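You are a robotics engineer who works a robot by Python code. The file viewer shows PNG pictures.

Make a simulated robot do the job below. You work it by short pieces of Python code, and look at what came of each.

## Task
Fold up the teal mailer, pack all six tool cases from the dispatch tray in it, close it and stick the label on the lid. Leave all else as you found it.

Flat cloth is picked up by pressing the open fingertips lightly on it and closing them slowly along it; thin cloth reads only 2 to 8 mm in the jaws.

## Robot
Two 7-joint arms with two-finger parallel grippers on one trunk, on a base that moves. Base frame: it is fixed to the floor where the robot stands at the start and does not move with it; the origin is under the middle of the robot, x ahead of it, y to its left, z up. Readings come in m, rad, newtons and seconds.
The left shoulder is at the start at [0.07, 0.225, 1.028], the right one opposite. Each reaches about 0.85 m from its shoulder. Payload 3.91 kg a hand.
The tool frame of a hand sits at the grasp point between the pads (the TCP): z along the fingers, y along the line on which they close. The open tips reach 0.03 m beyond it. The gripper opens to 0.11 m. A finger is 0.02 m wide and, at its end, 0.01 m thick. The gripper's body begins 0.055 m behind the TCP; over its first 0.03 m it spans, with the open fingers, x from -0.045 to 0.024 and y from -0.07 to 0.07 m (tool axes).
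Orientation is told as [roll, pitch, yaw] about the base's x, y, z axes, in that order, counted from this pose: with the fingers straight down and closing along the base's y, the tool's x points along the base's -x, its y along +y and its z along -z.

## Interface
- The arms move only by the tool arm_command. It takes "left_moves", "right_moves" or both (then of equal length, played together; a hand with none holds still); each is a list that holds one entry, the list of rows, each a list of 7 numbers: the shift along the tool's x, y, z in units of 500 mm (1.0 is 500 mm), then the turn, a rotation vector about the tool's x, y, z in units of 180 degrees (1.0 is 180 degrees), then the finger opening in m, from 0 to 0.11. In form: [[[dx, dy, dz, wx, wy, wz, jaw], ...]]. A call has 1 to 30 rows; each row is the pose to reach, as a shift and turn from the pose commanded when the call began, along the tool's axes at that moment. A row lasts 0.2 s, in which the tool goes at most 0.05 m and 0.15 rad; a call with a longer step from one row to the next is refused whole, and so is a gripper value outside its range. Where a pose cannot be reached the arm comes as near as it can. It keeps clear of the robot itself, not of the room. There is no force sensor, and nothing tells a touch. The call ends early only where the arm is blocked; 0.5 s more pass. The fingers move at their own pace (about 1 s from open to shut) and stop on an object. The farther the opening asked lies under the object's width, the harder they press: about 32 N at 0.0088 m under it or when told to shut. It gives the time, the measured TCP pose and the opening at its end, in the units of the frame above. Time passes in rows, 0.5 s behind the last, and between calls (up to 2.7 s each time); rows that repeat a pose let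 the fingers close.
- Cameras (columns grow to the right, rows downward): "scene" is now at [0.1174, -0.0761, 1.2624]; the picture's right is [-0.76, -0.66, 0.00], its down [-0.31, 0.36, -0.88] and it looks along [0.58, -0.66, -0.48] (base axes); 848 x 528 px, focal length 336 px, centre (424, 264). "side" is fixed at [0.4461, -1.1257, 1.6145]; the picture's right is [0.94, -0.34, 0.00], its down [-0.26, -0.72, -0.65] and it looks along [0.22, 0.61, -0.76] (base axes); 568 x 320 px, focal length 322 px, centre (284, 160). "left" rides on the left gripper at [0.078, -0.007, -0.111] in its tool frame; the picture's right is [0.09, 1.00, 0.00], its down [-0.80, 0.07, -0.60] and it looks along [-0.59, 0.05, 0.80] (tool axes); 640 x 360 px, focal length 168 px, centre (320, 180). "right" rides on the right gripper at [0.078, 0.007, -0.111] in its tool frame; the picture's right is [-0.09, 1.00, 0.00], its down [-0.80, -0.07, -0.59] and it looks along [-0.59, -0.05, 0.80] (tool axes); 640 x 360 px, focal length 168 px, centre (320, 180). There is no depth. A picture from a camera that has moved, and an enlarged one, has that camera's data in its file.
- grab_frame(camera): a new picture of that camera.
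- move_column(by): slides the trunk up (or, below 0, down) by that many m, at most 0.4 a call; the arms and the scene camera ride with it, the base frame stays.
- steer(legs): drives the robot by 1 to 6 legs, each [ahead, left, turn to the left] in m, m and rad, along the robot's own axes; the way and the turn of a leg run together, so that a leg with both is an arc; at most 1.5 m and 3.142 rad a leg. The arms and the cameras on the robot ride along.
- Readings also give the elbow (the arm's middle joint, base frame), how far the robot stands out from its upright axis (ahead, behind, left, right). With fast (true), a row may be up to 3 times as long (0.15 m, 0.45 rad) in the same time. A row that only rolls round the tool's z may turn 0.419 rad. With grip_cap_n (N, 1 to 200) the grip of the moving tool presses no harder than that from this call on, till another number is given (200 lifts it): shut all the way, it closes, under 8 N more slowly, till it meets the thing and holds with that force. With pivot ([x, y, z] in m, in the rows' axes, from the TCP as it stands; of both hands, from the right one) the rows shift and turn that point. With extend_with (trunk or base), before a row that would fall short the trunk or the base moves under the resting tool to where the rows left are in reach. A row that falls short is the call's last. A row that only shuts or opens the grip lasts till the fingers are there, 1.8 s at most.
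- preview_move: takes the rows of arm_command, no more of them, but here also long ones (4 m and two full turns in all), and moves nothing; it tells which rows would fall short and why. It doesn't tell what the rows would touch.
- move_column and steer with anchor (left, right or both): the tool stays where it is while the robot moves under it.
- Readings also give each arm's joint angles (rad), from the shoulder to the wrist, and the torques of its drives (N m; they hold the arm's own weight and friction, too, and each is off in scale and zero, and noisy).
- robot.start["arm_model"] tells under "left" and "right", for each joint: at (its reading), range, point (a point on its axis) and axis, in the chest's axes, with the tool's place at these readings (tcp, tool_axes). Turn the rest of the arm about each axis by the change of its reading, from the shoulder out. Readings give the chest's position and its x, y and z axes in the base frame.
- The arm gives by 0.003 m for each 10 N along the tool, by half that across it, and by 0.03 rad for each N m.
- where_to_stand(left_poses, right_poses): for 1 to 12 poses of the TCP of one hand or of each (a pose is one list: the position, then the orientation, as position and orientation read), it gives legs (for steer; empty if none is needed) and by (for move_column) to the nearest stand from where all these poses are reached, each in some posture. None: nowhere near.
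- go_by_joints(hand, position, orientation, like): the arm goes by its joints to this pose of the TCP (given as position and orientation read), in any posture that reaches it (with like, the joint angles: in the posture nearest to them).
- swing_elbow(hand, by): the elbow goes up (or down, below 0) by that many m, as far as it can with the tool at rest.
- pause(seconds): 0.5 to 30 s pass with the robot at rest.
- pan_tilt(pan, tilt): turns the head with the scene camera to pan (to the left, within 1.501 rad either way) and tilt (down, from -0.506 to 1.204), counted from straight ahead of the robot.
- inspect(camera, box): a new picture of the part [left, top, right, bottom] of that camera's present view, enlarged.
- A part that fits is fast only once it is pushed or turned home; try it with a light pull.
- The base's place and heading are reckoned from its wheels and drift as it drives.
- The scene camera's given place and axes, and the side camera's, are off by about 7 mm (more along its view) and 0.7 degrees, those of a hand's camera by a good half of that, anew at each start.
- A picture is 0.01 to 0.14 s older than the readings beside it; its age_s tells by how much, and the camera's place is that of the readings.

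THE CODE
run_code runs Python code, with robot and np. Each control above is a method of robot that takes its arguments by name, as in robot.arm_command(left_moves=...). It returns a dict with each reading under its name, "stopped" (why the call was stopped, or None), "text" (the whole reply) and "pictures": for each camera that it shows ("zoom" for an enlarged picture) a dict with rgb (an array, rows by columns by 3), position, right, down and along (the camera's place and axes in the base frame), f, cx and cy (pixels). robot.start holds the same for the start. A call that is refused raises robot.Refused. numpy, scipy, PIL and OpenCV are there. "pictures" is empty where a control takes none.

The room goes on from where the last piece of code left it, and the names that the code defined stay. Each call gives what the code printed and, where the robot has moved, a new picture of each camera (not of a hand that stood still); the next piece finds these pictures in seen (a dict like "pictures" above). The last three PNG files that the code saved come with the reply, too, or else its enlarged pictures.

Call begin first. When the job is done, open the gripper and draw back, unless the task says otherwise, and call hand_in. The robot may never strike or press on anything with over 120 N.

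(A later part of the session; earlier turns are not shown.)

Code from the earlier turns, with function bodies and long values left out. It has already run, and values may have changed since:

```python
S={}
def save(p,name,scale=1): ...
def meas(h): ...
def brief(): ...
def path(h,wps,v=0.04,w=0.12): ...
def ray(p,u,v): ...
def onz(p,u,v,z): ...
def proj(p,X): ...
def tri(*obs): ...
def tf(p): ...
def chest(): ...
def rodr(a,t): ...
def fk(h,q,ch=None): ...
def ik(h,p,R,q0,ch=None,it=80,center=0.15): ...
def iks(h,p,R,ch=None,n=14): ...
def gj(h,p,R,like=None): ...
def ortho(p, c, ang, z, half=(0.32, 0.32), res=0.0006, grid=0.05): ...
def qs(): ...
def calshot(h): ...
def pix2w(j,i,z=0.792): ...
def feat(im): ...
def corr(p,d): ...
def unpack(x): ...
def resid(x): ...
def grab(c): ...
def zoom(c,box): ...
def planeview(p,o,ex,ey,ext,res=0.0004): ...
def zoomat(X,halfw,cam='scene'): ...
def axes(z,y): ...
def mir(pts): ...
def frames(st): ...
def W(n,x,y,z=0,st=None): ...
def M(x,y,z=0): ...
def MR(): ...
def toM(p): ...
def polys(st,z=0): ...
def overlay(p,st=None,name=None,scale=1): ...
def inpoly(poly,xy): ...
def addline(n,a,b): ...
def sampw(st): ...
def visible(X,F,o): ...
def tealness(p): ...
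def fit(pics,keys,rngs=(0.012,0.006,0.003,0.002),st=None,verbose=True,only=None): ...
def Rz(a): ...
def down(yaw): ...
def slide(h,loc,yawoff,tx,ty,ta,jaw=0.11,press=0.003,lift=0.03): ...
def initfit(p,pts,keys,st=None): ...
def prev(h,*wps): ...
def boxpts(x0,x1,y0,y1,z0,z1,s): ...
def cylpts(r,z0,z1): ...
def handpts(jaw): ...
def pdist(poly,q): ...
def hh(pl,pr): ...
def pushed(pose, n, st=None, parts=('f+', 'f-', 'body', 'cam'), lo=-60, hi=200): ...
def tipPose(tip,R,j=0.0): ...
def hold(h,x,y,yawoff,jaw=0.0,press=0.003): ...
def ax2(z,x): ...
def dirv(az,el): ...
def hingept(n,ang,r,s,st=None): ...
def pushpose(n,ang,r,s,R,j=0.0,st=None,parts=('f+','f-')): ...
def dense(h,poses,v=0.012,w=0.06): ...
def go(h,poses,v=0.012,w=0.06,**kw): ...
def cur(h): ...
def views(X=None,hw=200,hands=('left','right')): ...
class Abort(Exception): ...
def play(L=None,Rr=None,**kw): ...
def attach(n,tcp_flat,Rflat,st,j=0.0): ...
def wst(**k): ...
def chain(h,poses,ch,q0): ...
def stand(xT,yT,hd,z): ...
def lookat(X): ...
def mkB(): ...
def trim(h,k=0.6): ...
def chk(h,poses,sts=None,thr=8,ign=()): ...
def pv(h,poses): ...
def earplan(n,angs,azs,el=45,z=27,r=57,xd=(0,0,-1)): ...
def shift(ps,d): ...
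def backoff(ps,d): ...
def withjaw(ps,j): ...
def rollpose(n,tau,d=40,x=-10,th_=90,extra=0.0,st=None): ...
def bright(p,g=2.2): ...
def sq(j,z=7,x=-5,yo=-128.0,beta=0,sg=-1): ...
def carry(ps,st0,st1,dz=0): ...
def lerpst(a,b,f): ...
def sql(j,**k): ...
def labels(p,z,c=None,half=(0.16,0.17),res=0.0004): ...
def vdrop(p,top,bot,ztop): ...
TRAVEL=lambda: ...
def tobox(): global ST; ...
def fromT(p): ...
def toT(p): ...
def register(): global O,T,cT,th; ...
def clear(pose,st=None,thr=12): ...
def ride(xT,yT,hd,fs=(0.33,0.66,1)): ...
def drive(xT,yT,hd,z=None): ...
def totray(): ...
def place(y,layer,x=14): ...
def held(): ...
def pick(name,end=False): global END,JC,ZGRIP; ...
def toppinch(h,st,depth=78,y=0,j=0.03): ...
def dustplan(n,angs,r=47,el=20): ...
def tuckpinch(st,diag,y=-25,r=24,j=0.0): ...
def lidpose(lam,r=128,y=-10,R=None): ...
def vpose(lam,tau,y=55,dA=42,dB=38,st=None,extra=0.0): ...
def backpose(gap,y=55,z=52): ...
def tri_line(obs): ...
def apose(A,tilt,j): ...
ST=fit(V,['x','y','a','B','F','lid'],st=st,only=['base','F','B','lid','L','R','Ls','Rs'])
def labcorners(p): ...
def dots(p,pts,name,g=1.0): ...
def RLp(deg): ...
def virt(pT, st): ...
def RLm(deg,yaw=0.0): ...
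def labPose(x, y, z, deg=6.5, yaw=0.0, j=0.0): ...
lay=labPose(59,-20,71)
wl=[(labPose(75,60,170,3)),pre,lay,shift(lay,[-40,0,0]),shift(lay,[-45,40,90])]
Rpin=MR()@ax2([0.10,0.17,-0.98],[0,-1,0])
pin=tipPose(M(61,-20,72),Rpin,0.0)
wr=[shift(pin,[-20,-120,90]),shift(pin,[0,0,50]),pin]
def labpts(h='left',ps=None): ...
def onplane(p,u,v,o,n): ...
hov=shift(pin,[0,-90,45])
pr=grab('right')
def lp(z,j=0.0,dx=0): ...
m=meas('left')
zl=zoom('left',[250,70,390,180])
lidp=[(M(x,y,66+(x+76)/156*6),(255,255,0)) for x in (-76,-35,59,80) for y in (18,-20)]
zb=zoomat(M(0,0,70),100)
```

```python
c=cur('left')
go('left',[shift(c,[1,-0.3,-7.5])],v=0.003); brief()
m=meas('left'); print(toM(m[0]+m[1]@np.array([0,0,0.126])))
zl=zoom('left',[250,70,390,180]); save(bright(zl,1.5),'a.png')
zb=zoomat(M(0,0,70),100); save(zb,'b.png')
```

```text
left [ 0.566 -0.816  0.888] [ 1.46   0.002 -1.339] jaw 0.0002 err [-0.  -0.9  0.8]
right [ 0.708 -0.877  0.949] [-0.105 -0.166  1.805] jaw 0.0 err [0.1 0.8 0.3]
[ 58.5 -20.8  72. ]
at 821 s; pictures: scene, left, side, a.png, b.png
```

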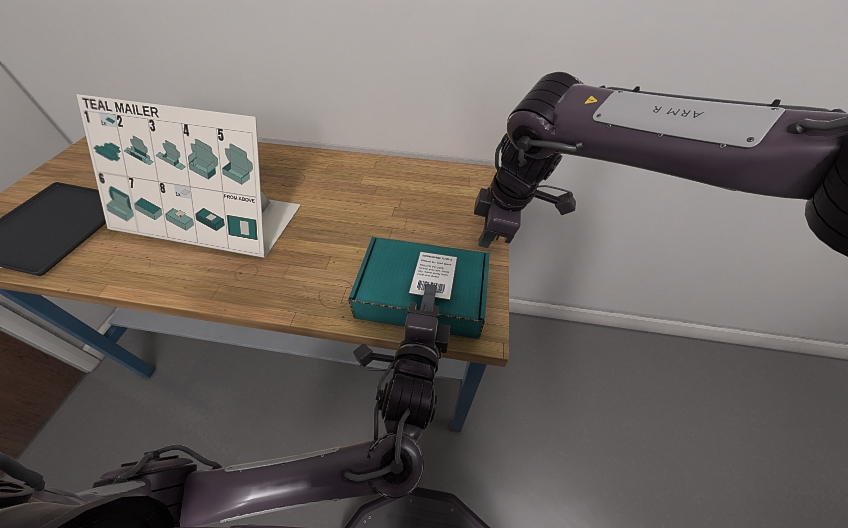

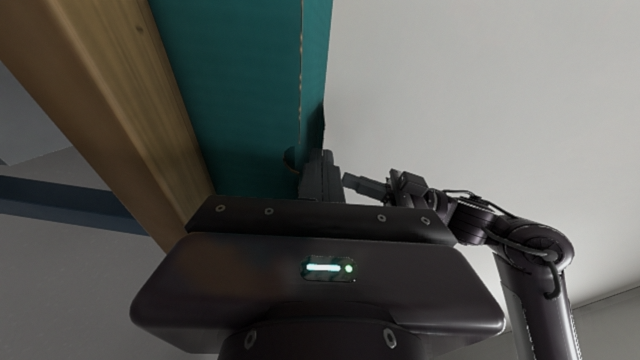

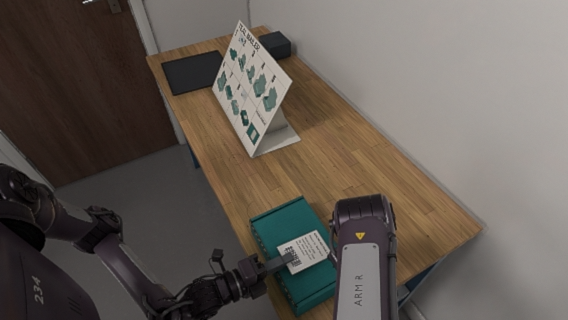

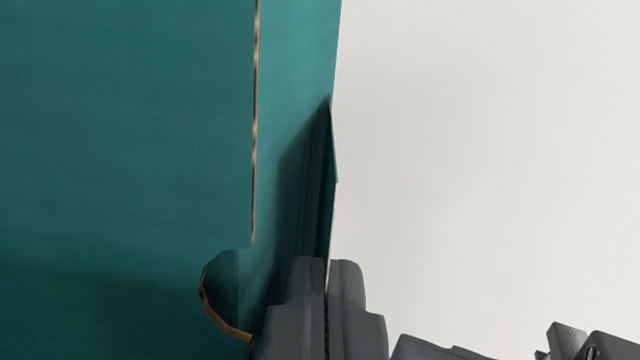

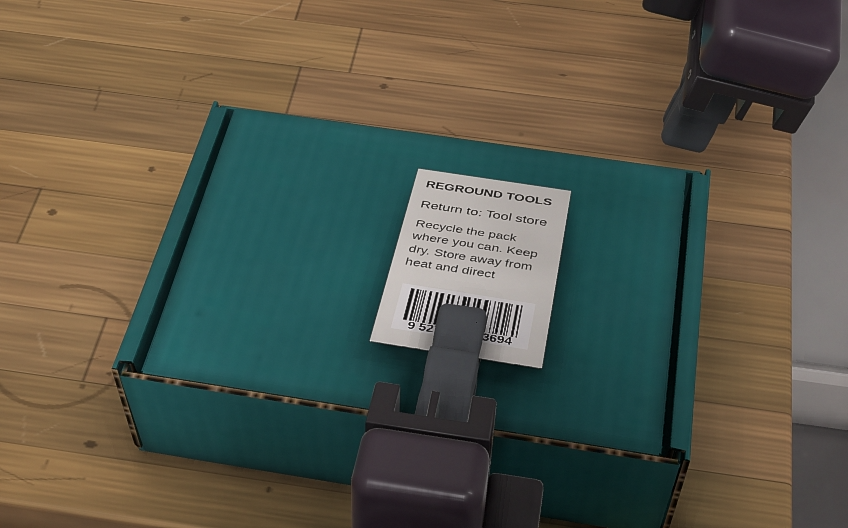

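```python
Rpin=MR()@ax2([0.05,0.12,-0.99],[0,-1,0])
pin=tipPose(M(57,-20,74),Rpin,0.0)
wr=[shift(pin,[0,0,40]),shift(pin,[0,0,7])]
print(pv('right',wr+[pin]))
go('right',wr,v=0.015); trim('right'); brief()
m=meas('right'); print(toM(m[0]+m[1]@np.array([0,0,0.03])))
zl=zoom('left',[250,70,390,180]); save(bright(zl,1.5),'a.png')
zb=zoomat(M(20,-20,70),60); save(zb,'b.png')
```

```text
PREV every row is in reach
True
left [ 0.566 -0.816  0.888] [ 1.46   0.002 -1.341] jaw 0.0002 err [-0.  -0.4  0.8]
right [ 0.685 -0.791  0.912] [-0.051 -0.12   1.799] jaw 0.0 err [-0.1 -0.2 -0.2]
[ 56.6 -20.5  80.5]
at 824 s; pictures: scene, right, side, a.png, b.png
```

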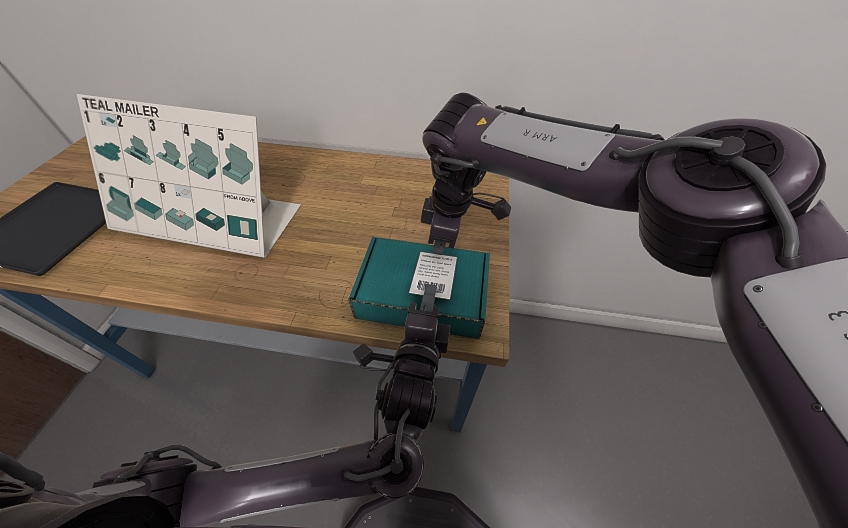

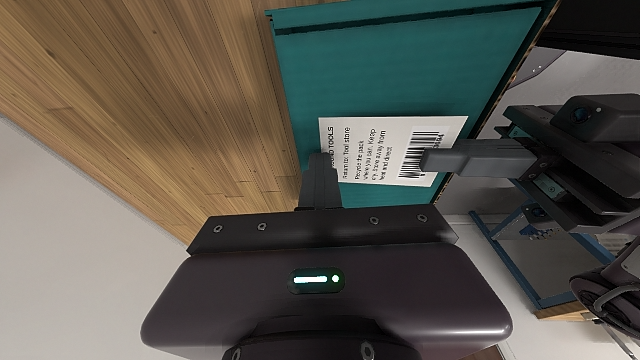

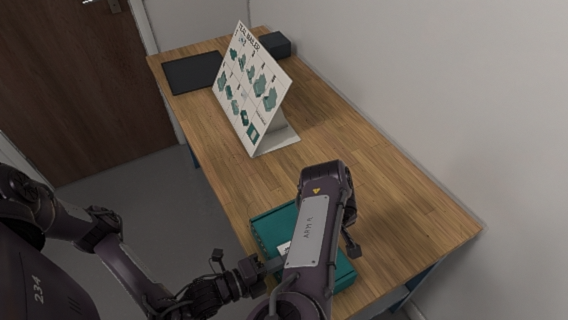

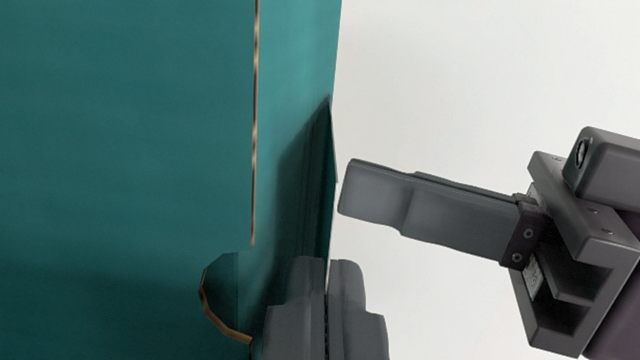

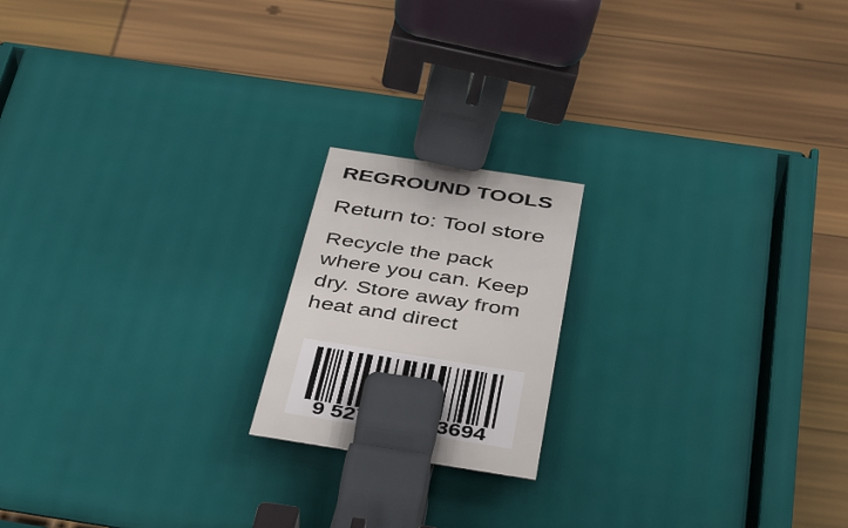

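```python
c=cur('right')
go('right',[shift(c,[-2,0,-6])],v=0.003); brief()
m=meas('right'); print(toM(m[0]+m[1]@np.array([0,0,0.03])), S['right_joint torques'])
go('right',[shift(c,[-2,0,-9])],v=0.003); brief()
m=meas('right'); print(toM(m[0]+m[1]@np.array([0,0,0.03])), S['right_joint torques'])
zl=zoom('left',[250,70,390,180]); save(bright(zl,1.5),'a.png')
zb=zoomat(M(20,-20,70),60); save(zb,'b.png')
```

```text
left [ 0.566 -0.816  0.888] [ 1.46   0.002 -1.341] jaw 0.0002 err [-0.  -0.4  0.8]
right [ 0.683 -0.792  0.907] [-0.05  -0.121  1.8  ] jaw 0.0 err [-0.4 -0.5  0.5]
[ 54.3 -20.6  75.2] [18.75, 1.31, 5.4, -3.38, 0.32, -0.06, 0.07]
left [ 0.566 -0.816  0.888] [ 1.46   0.002 -1.341] jaw 0.0002 err [-0.1 -0.5  0.8]
right [ 0.682 -0.792  0.905] [-0.05  -0.121  1.798] jaw 0.0 err [-1.2  0.   1.5]
[ 53.6 -20.   73.2] [17.04, 0.5, 4.14, -3.73, 0.39, -0.18, -0.04]
at 825 s; pictures: scene, right, side, a.png, b.png
```

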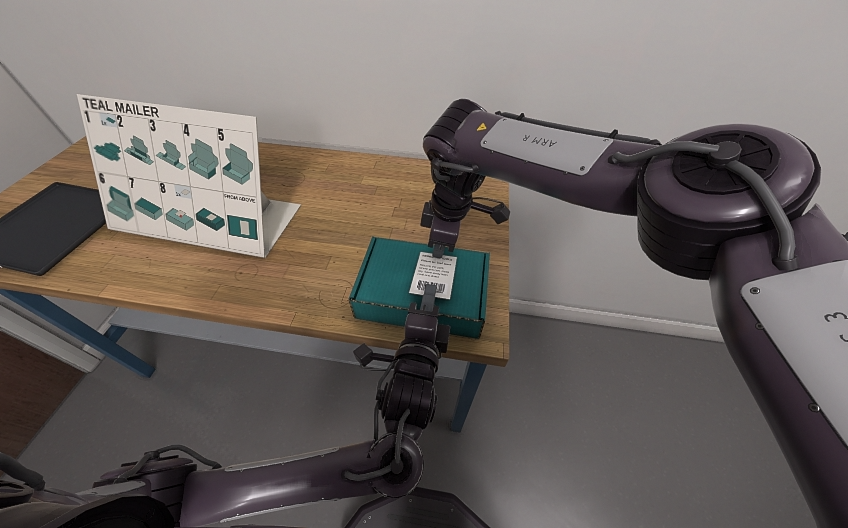

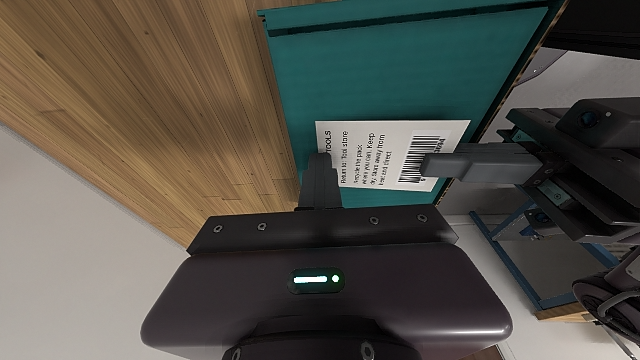

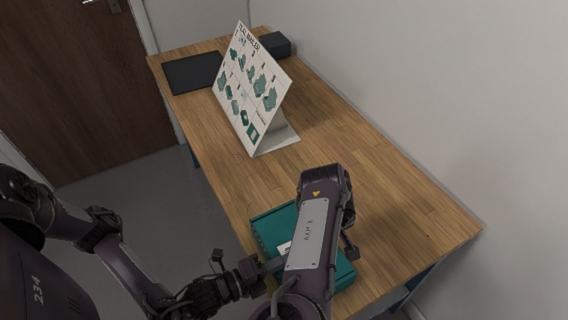

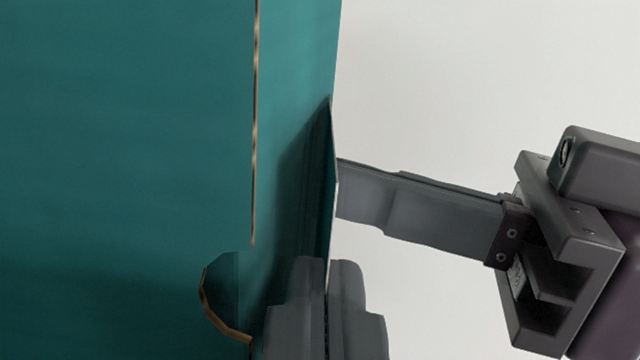

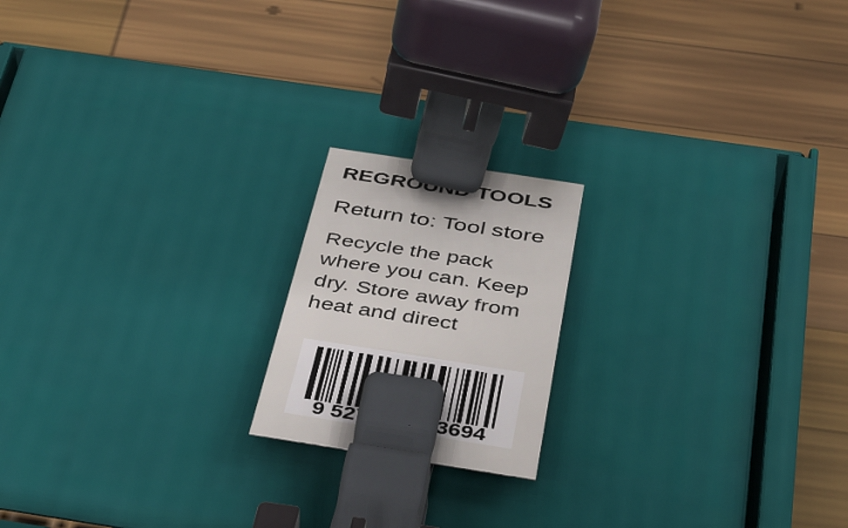

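```python
c=cur('right')
go('right',[shift(c,[0,0,-0.7])],v=0.003)
c=cur('left')
c1=withjaw(shift(c,[0,0,1.0]),0.006)
go('left',[c1,c1],v=0.003); robot.pause(seconds=0.6); brief()
zl=zoom('left',[250,70,390,180]); save(bright(zl,1.5),'a.png')
go('left',[shift(c1,[-12,0,0])],v=0.003); brief()
zl=zoom('left',[250,70,390,180]); save(bright(zl,1.5),'b.png')
zb=zoomat(M(20,-20,70),60); save(zb,'c.png')
```

```text
left [ 0.566 -0.816  0.888] [ 1.46   0.    -1.341] jaw 0.0061 err [ 0.3 -0.8  0.1]
right [ 0.682 -0.792  0.904] [-0.048 -0.123  1.798] jaw 0.0 err [-1.1  0.   1.7]
left [ 0.555 -0.819  0.889] [ 1.46   0.    -1.339] jaw 0.0055 err [ 0.4 -0.6  0.8]
right [ 0.683 -0.792  0.906] [-0.05  -0.121  1.798] jaw 0.0 err [ 0.  -0.3  3.1]
at 828 s; pictures: scene, left, side, a.png, b.png, c.png
```

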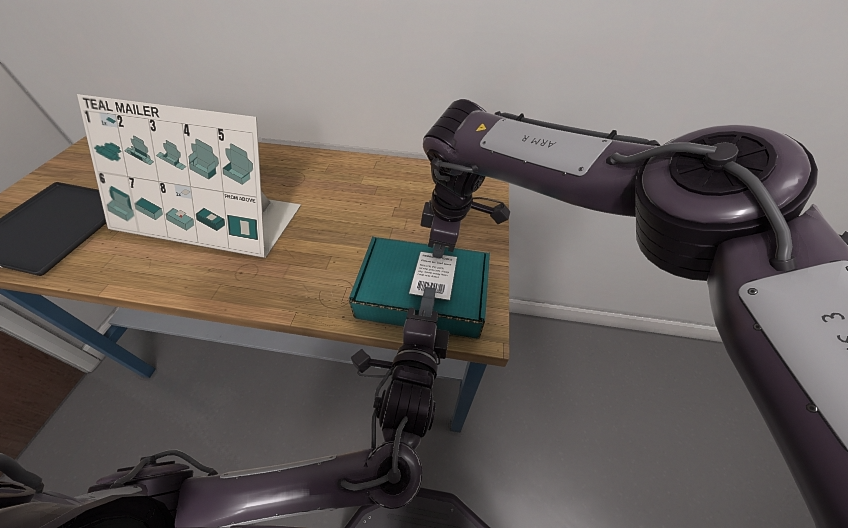

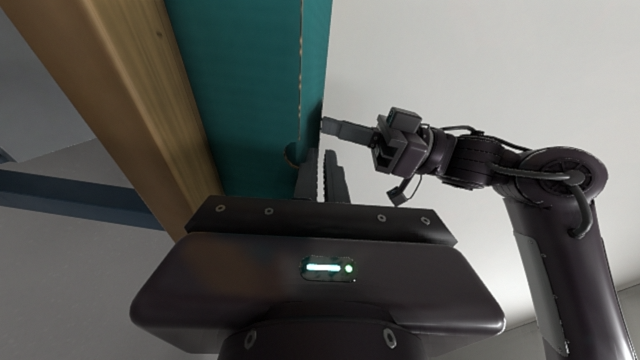

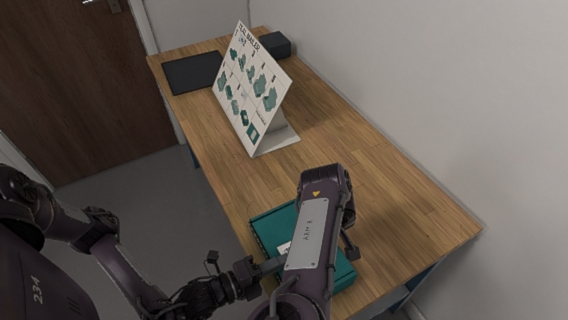

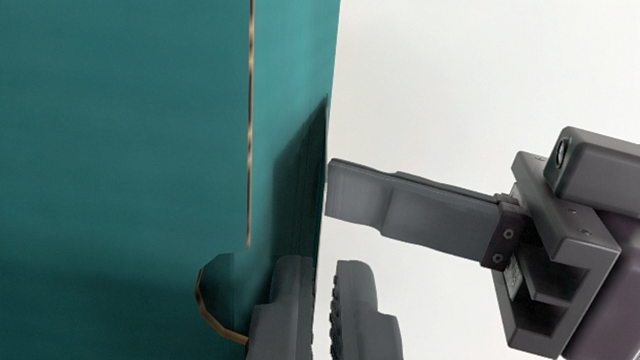

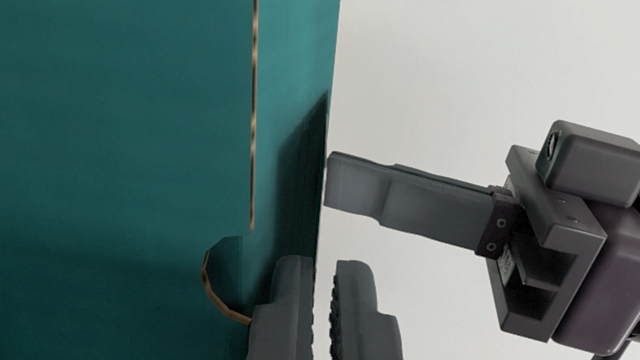

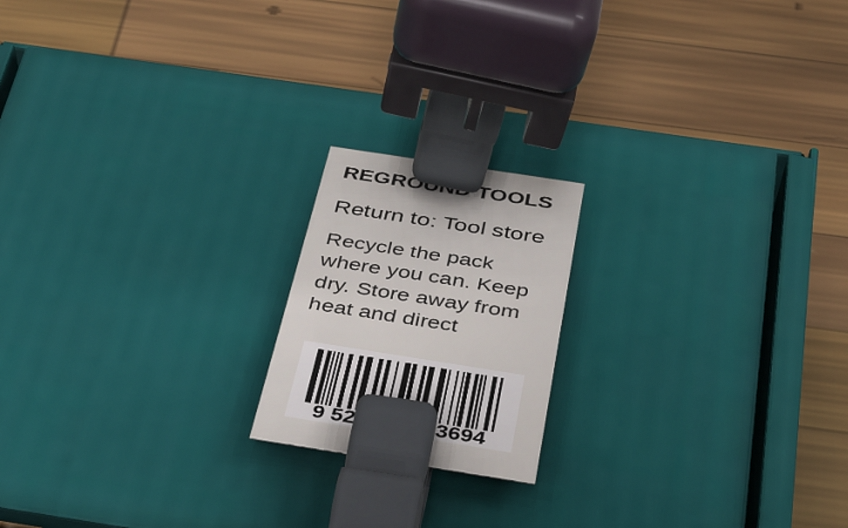

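```python
c=cur('right')
go('right',[shift(c,[0,0,-0.8])],v=0.003); brief()
go('left',[shift(c1,[-40,0,1])],v=0.003); brief()
zl=zoom('left',[250,70,390,180]); save(bright(zl,1.5),'b.png')
zb=zoomat(M(10,-20,70),60); save(zb,'c.png')
```

```text
left [ 0.555 -0.819  0.889] [ 1.46   0.002 -1.339] jaw 0.0055 err [ 0.3 -0.6  0.6]
right [ 0.683 -0.792  0.906] [-0.049 -0.12   1.797] jaw 0.0 err [ 0.  -0.2  3.8]
left [ 0.527 -0.826  0.888] [ 1.46   0.002 -1.341] jaw 0.0061 err [ 0.3 -1.7 -0.6]
right [ 0.683 -0.792  0.906] [-0.052 -0.118  1.797] jaw 0.0 err [-0.3 -0.3  3.9]
at 831 s; pictures: scene, left, side, b.png, c.png
```

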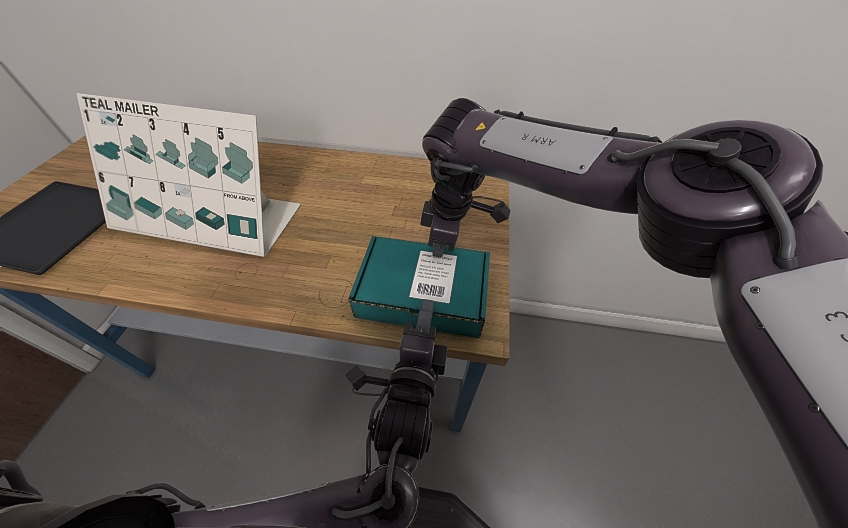

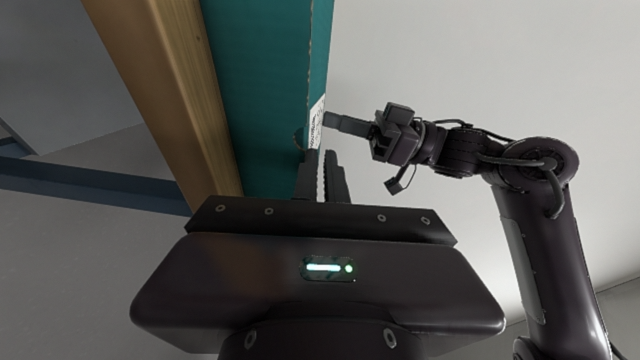

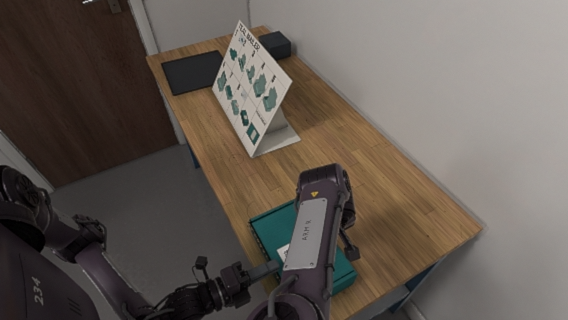

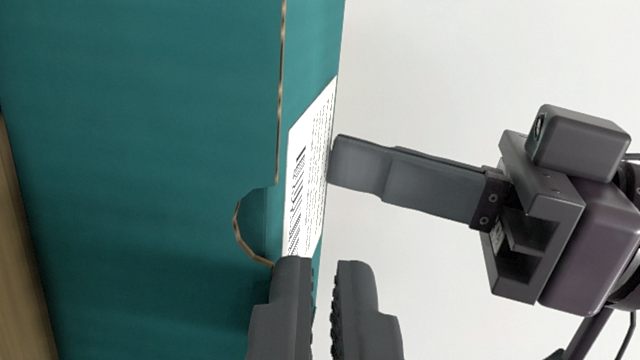

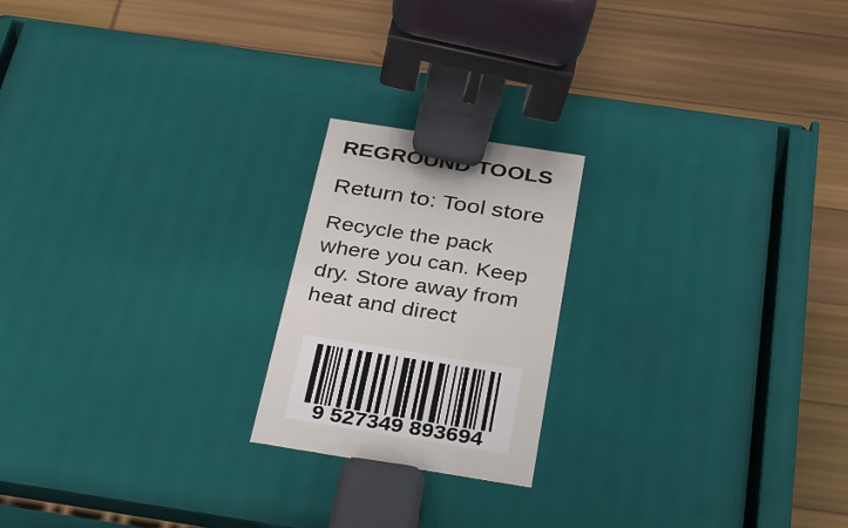

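```python
c=cur('left')
wl=[shift(c,[-10,0,25]),withjaw(shift(c,[0,120,90]),0.03)]
print(pv('left',wl))
go('left',wl,v=0.015); brief()
zb=zoomat(M(0,0,60),90); save(zb,'a.png')
c=cur('right')
go('right',[shift(c,[0,0,30])],v=0.006); trim('right'); brief()
zb=zoomat(M(0,0,60),90); save(zb,'b.png')
```

```text
PREV every row is in reach
True
left [ 0.5   -0.707  0.979] [ 1.459  0.    -1.339] jaw 0.0299 err [-0.8 -0.1 -0.4]
right [ 0.683 -0.792  0.906] [-0.052 -0.116  1.795] jaw 0.0 err [-0.4 -0.3  3.9]
left [ 0.5   -0.707  0.979] [ 1.459  0.    -1.341] jaw 0.0299 err [-0.2  0.5 -0.3]
right [ 0.684 -0.792  0.932] [-0.05  -0.121  1.8  ] jaw 0.0 err [ 0.1 -0.2 -0.1]
at 836 s; pictures: scene, right, left, side, a.png, b.png
```

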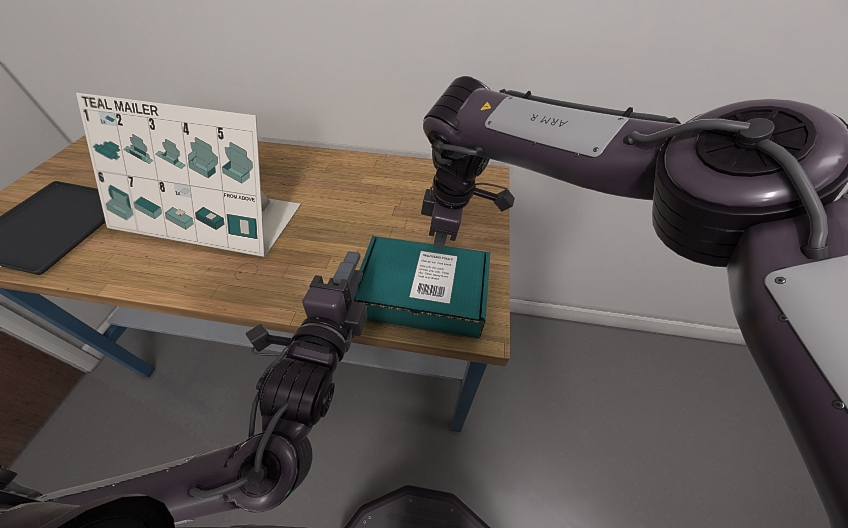

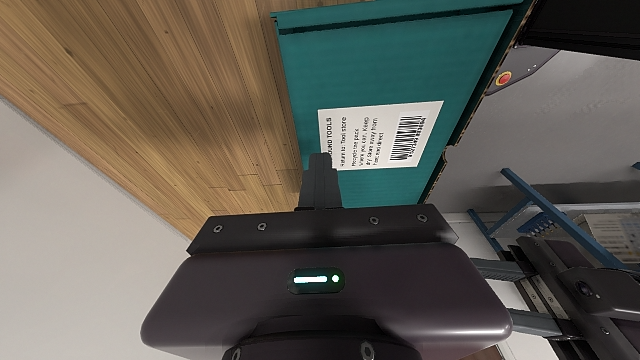

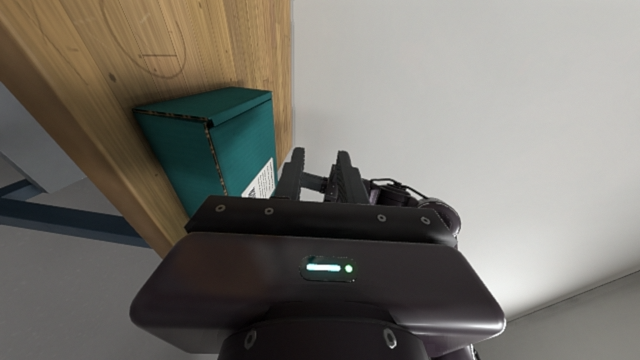

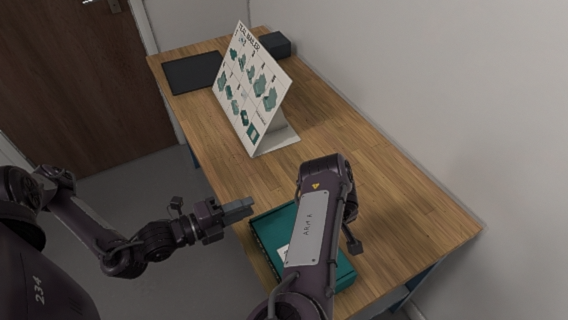

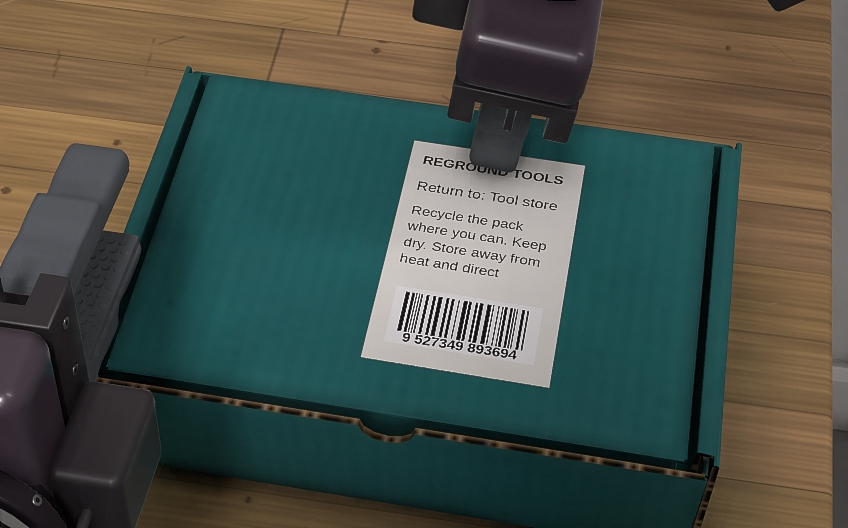

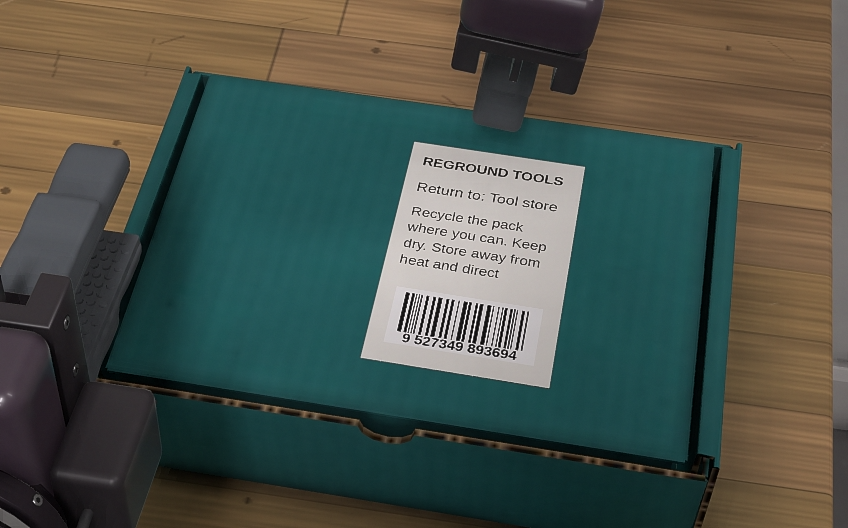

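```python
def tipz():
    m=meas('right'); return toM(m[0]+m[1]@np.array([0,0,0.03]))
def pressat(x,y,F=3.0,hold=0.5,R=None,zs=None):
    R=Rpin if R is None else R
    z0=66+(x+76)/156*6+2
    P=lambda z: tipPose(M(x,y,z),R,0.0)
    go('right',[P(z0+18)],v=0.015)
    e0=tipz()[2]-(z0+18)
    z=z0+1; go('right',[P(z)],v=0.004); log=[]
    for k in range(6):
        t=tipz(); e=t[2]-z-e0; log.append((round(z,1),round(t[2],1)))
        if e>=F-0.4 or z<z0-7: break
        z-=max(1.0,min(2.5,F-e)); go('right',[P(z)],v=0.003)
    robot.pause(seconds=hold)
    print((x,y),'e0 %.1f'%e0,log,tipz().round(1))
    go('right',[P(z0+18)],v=0.006)
pressat(2,-20)
pressat(-42,-20)
zb=zoomat(M(0,0,60),90); save(zb,'b.png')
```

```text
(2, -20) e0 0.1 [(72.0, np.float64(72.0)), (69.5, np.float64(69.8)), (67.0, np.float64(69.8))] [  1.  -19.9  69.8]
(-42, -20) e0 0.1 [(70.3, np.float64(71.0)), (np.float64(67.9), np.float64(70.7))] [-41.6 -19.   70.7]
at 845 s; pictures: scene, right, side, b.png
```

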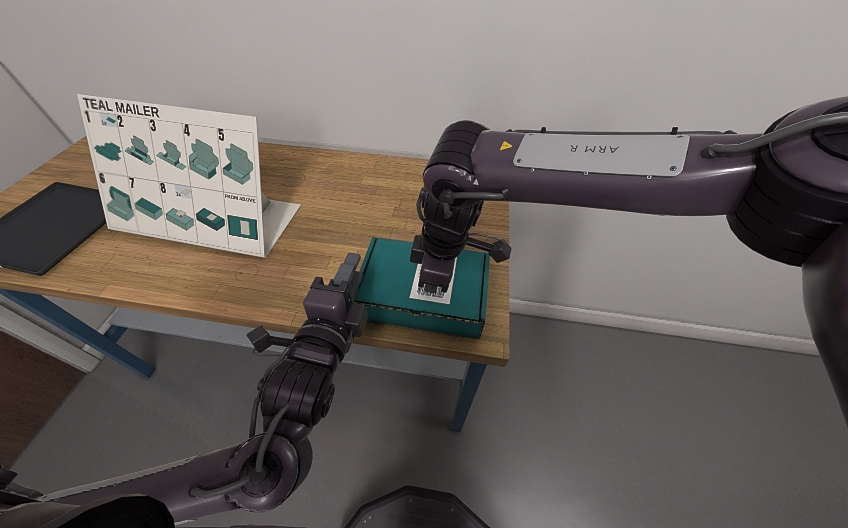

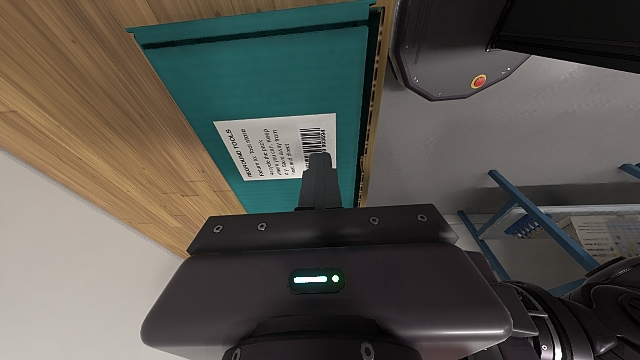

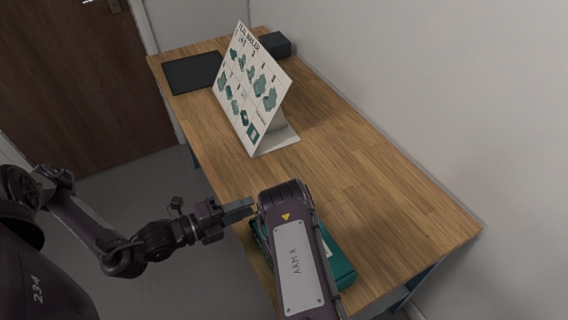

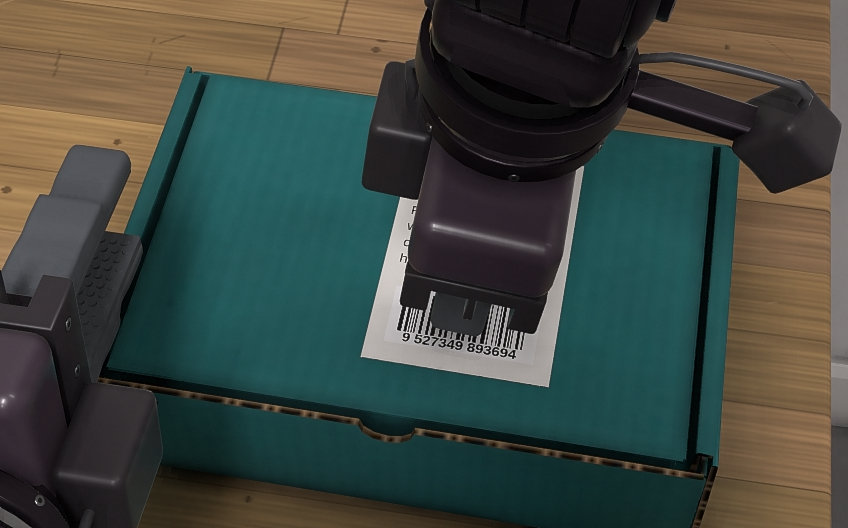

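```python
c=cur('left'); go('left',[shift(c,[0,70,10])],v=0.02)
c=cur('right'); go('right',[shift(c,[0,0,30]),shift(c,[-30,-170,50])],v=0.02); brief()
zb=zoomat(M(0,0,40),100); save(zb,'a.png')
z2=zoomat(M(-70,90,60),32); save(bright(z2,1.5),'b.png')
z3=zoomat(M(-70,-100,60),32); save(bright(z3,1.5),'c.png')
```

```text
left [ 0.485 -0.638  0.987] [ 1.456  0.    -1.341] jaw 0.0299 err [ 0.2  0.6 -2.3]
right [ 0.597 -0.985  0.969] [-0.051 -0.121  1.8  ] jaw 0.0 err [-0.2 -0.  -0.1]
at 849 s; pictures: scene, right, left, side, a.png, b.png, c.png
```

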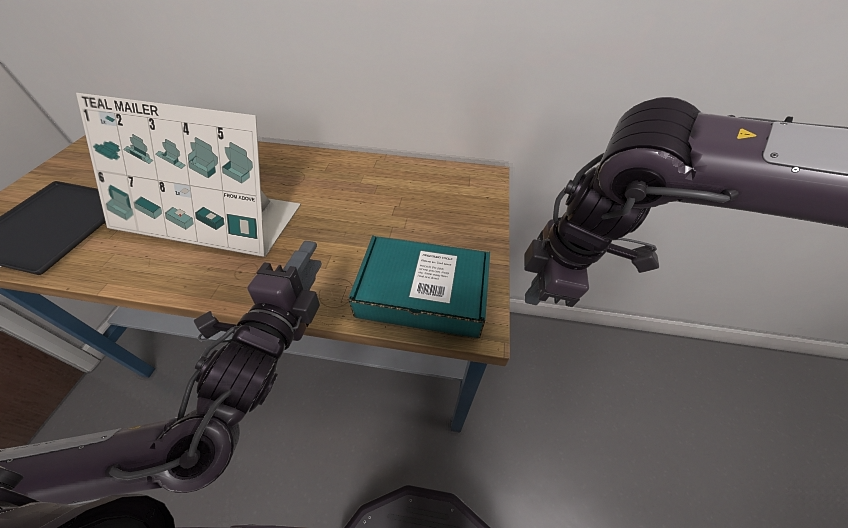

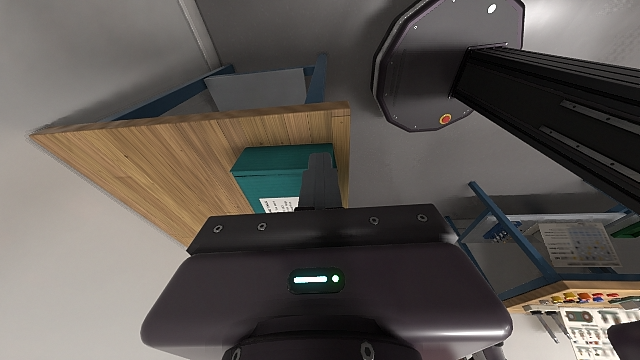

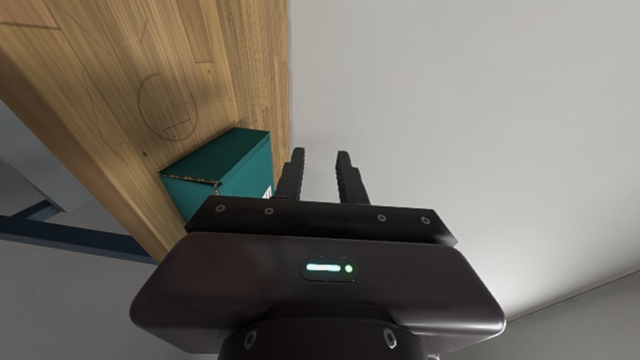

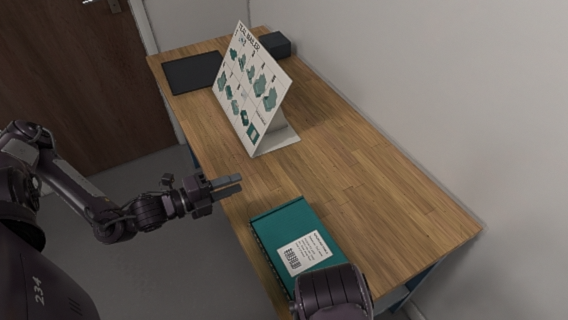

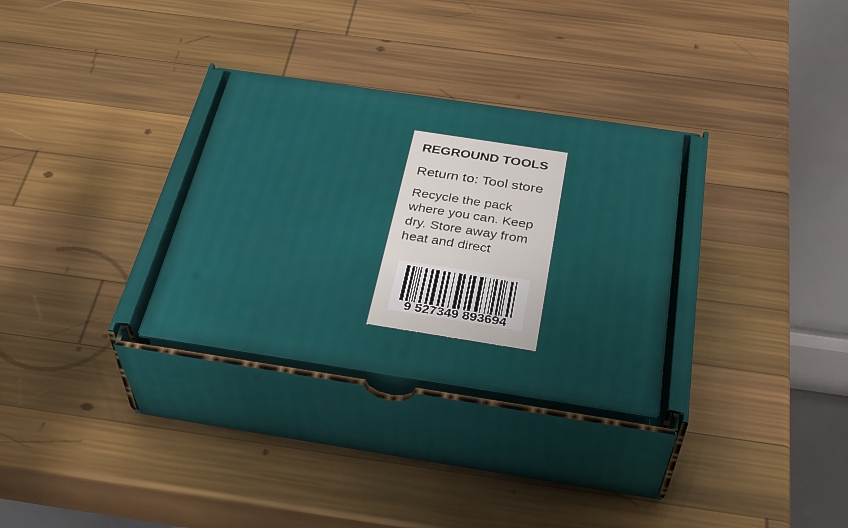

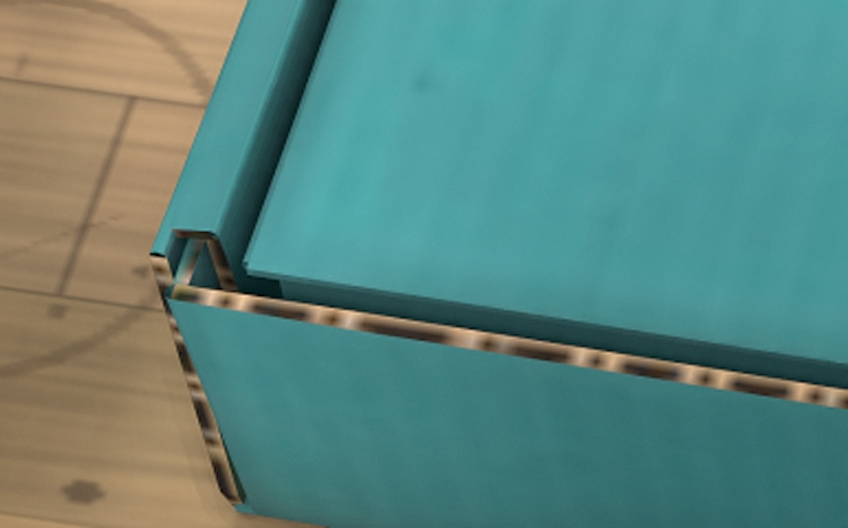

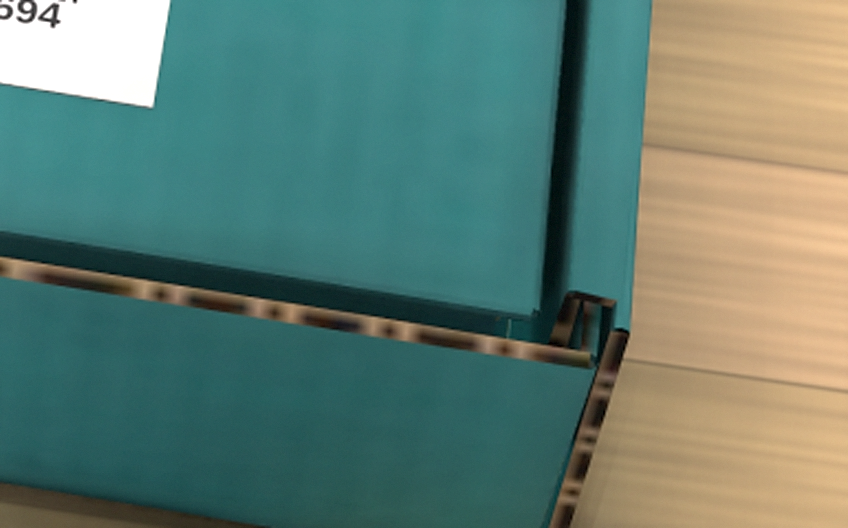

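```python
for nm,(u,v),z in (('sideFL',(109,330),0.868),('sideFR',(688,422),0.868),('F top L',(118,345),0.868),('F top R',(675,433),0.868),('F bot L',(139,411),0.801),('F bot R',(660,497),0.801),('lidFL',(139,337),0.868),('lidFR',(661,417),0.868),('lidBL',(231,71),0.874),('lidBR',(684,134),0.874),
   ('labFL',(367,324),0.869),('labFR',(536,351),0.869),('labBL',(415,130),0.873),('labBR',(568,153),0.873)):
    print(nm,toM(onz(zb,u,v,z)).round(1))
overlay(zb,ST,'a.png')
# plan: left fingertips push the front wall near its top, pitched 25 deg down
Rpush=RLm(25)
def pushP(x,y=35,z=56): return tipPose(M(x,y,z),Rpush,0.0)
wl=[pushP(-115,90,120),pushP(-105),pushP(-82)]
print(pv('left',wl)); print([clear(p_,ST,0.03) for p_ in wl])
hold=tipPose(M(30,-75,72),Rpin,0.0)
print(hh(wl[-1],hold))
```

```text
sideFL [-78.2 128.7  66. ]
sideFR [ -78.  -127.4   66. ]
F top L [-85.  122.3  66. ]
F top R [ -84.3 -122.3   66. ]
F bot L [-79.7 124.6  -1. ]
F bot R [ -79.7 -125.    -1. ]
lidFL [-79.3 114.5  66. ]
lidFR [ -77.7 -115.9   66. ]
lidBL [ 79.7 114.8  72. ]
lidBR [  79.8 -115.    72. ]
labFL [-54.8  16.7  67. ]
labFR [-55.1 -59.2  67. ]
labBL [58.7 15.8 71. ]
labBR [ 57.8 -60.1  71. ]
PREV every row is in reach
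True
[{}, {}, {'f+:F': 0.0, 'f-:F': 0.0}]
128
at 849 s; pictures: scene, side, a.png
```

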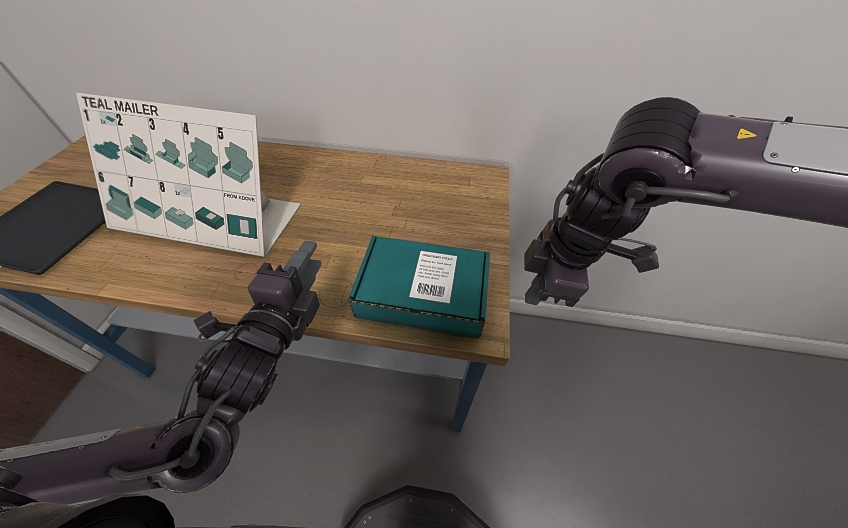

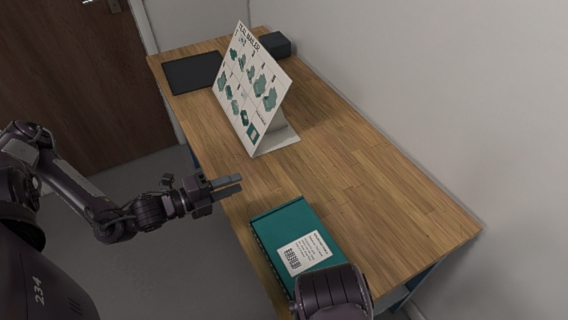

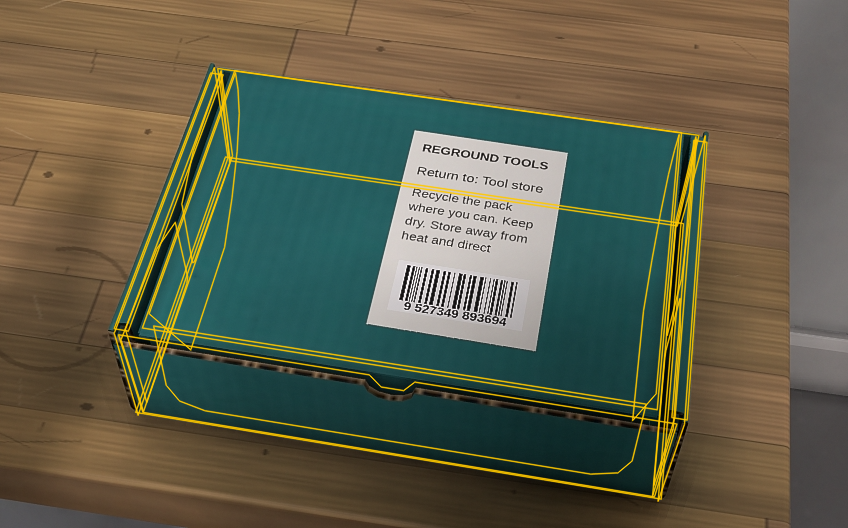

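```python
def pushP(x,y=30,z=50): return tipPose(M(x,y,z),Rpush,0.0)
go('left',[pushP(-118,110,130),pushP(-112,30,60),pushP(-98)],v=0.015); trim('left')
PH=lambda z: tipPose(M(40,-45,z),Rpin,0.0)
go('right',[PH(125),PH(90)],v=0.02); trim('right')
c=cur('right'); go('right',[shift(c,[0,0,-19.5])],v=0.004); brief(); print(tipz())
def tipL():
    m=meas('left'); return toM(m[0]+m[1]@np.array([0,0,0.03]))
cl=cur('left'); print(tipL())
go('left',[shift(cl,[13,0,0])],v=0.003); brief(); print(tipL())
zb=zoomat(M(0,0,40),100); save(zb,'a.png')
zl=zoom('left',[220,40,420,200]); save(bright(zl,1.5),'b.png')
```

```text
left [ 0.496 -0.781  0.865] [ 1.137 -0.007 -1.344] jaw 0.0 err [-2.  -0.6  0.6]
right [ 0.675 -0.819  0.904] [-0.051 -0.122  1.798] jaw 0.0 err [0.5 0.9 1.4]
[ 40.4 -45.2  72.3]
[-99.9  28.2  50.4]
left [ 0.508 -0.777  0.866] [ 1.139 -0.006 -1.344] jaw 0.0 err [-2.4  0.3  1.3]
right [ 0.676 -0.819  0.904] [-0.052 -0.122  1.798] jaw 0.0 err [1.7 1.  1.5]
[-87.1  29.2  51.1]
at 860 s; pictures: scene, right, left, side, a.png, b.png
```

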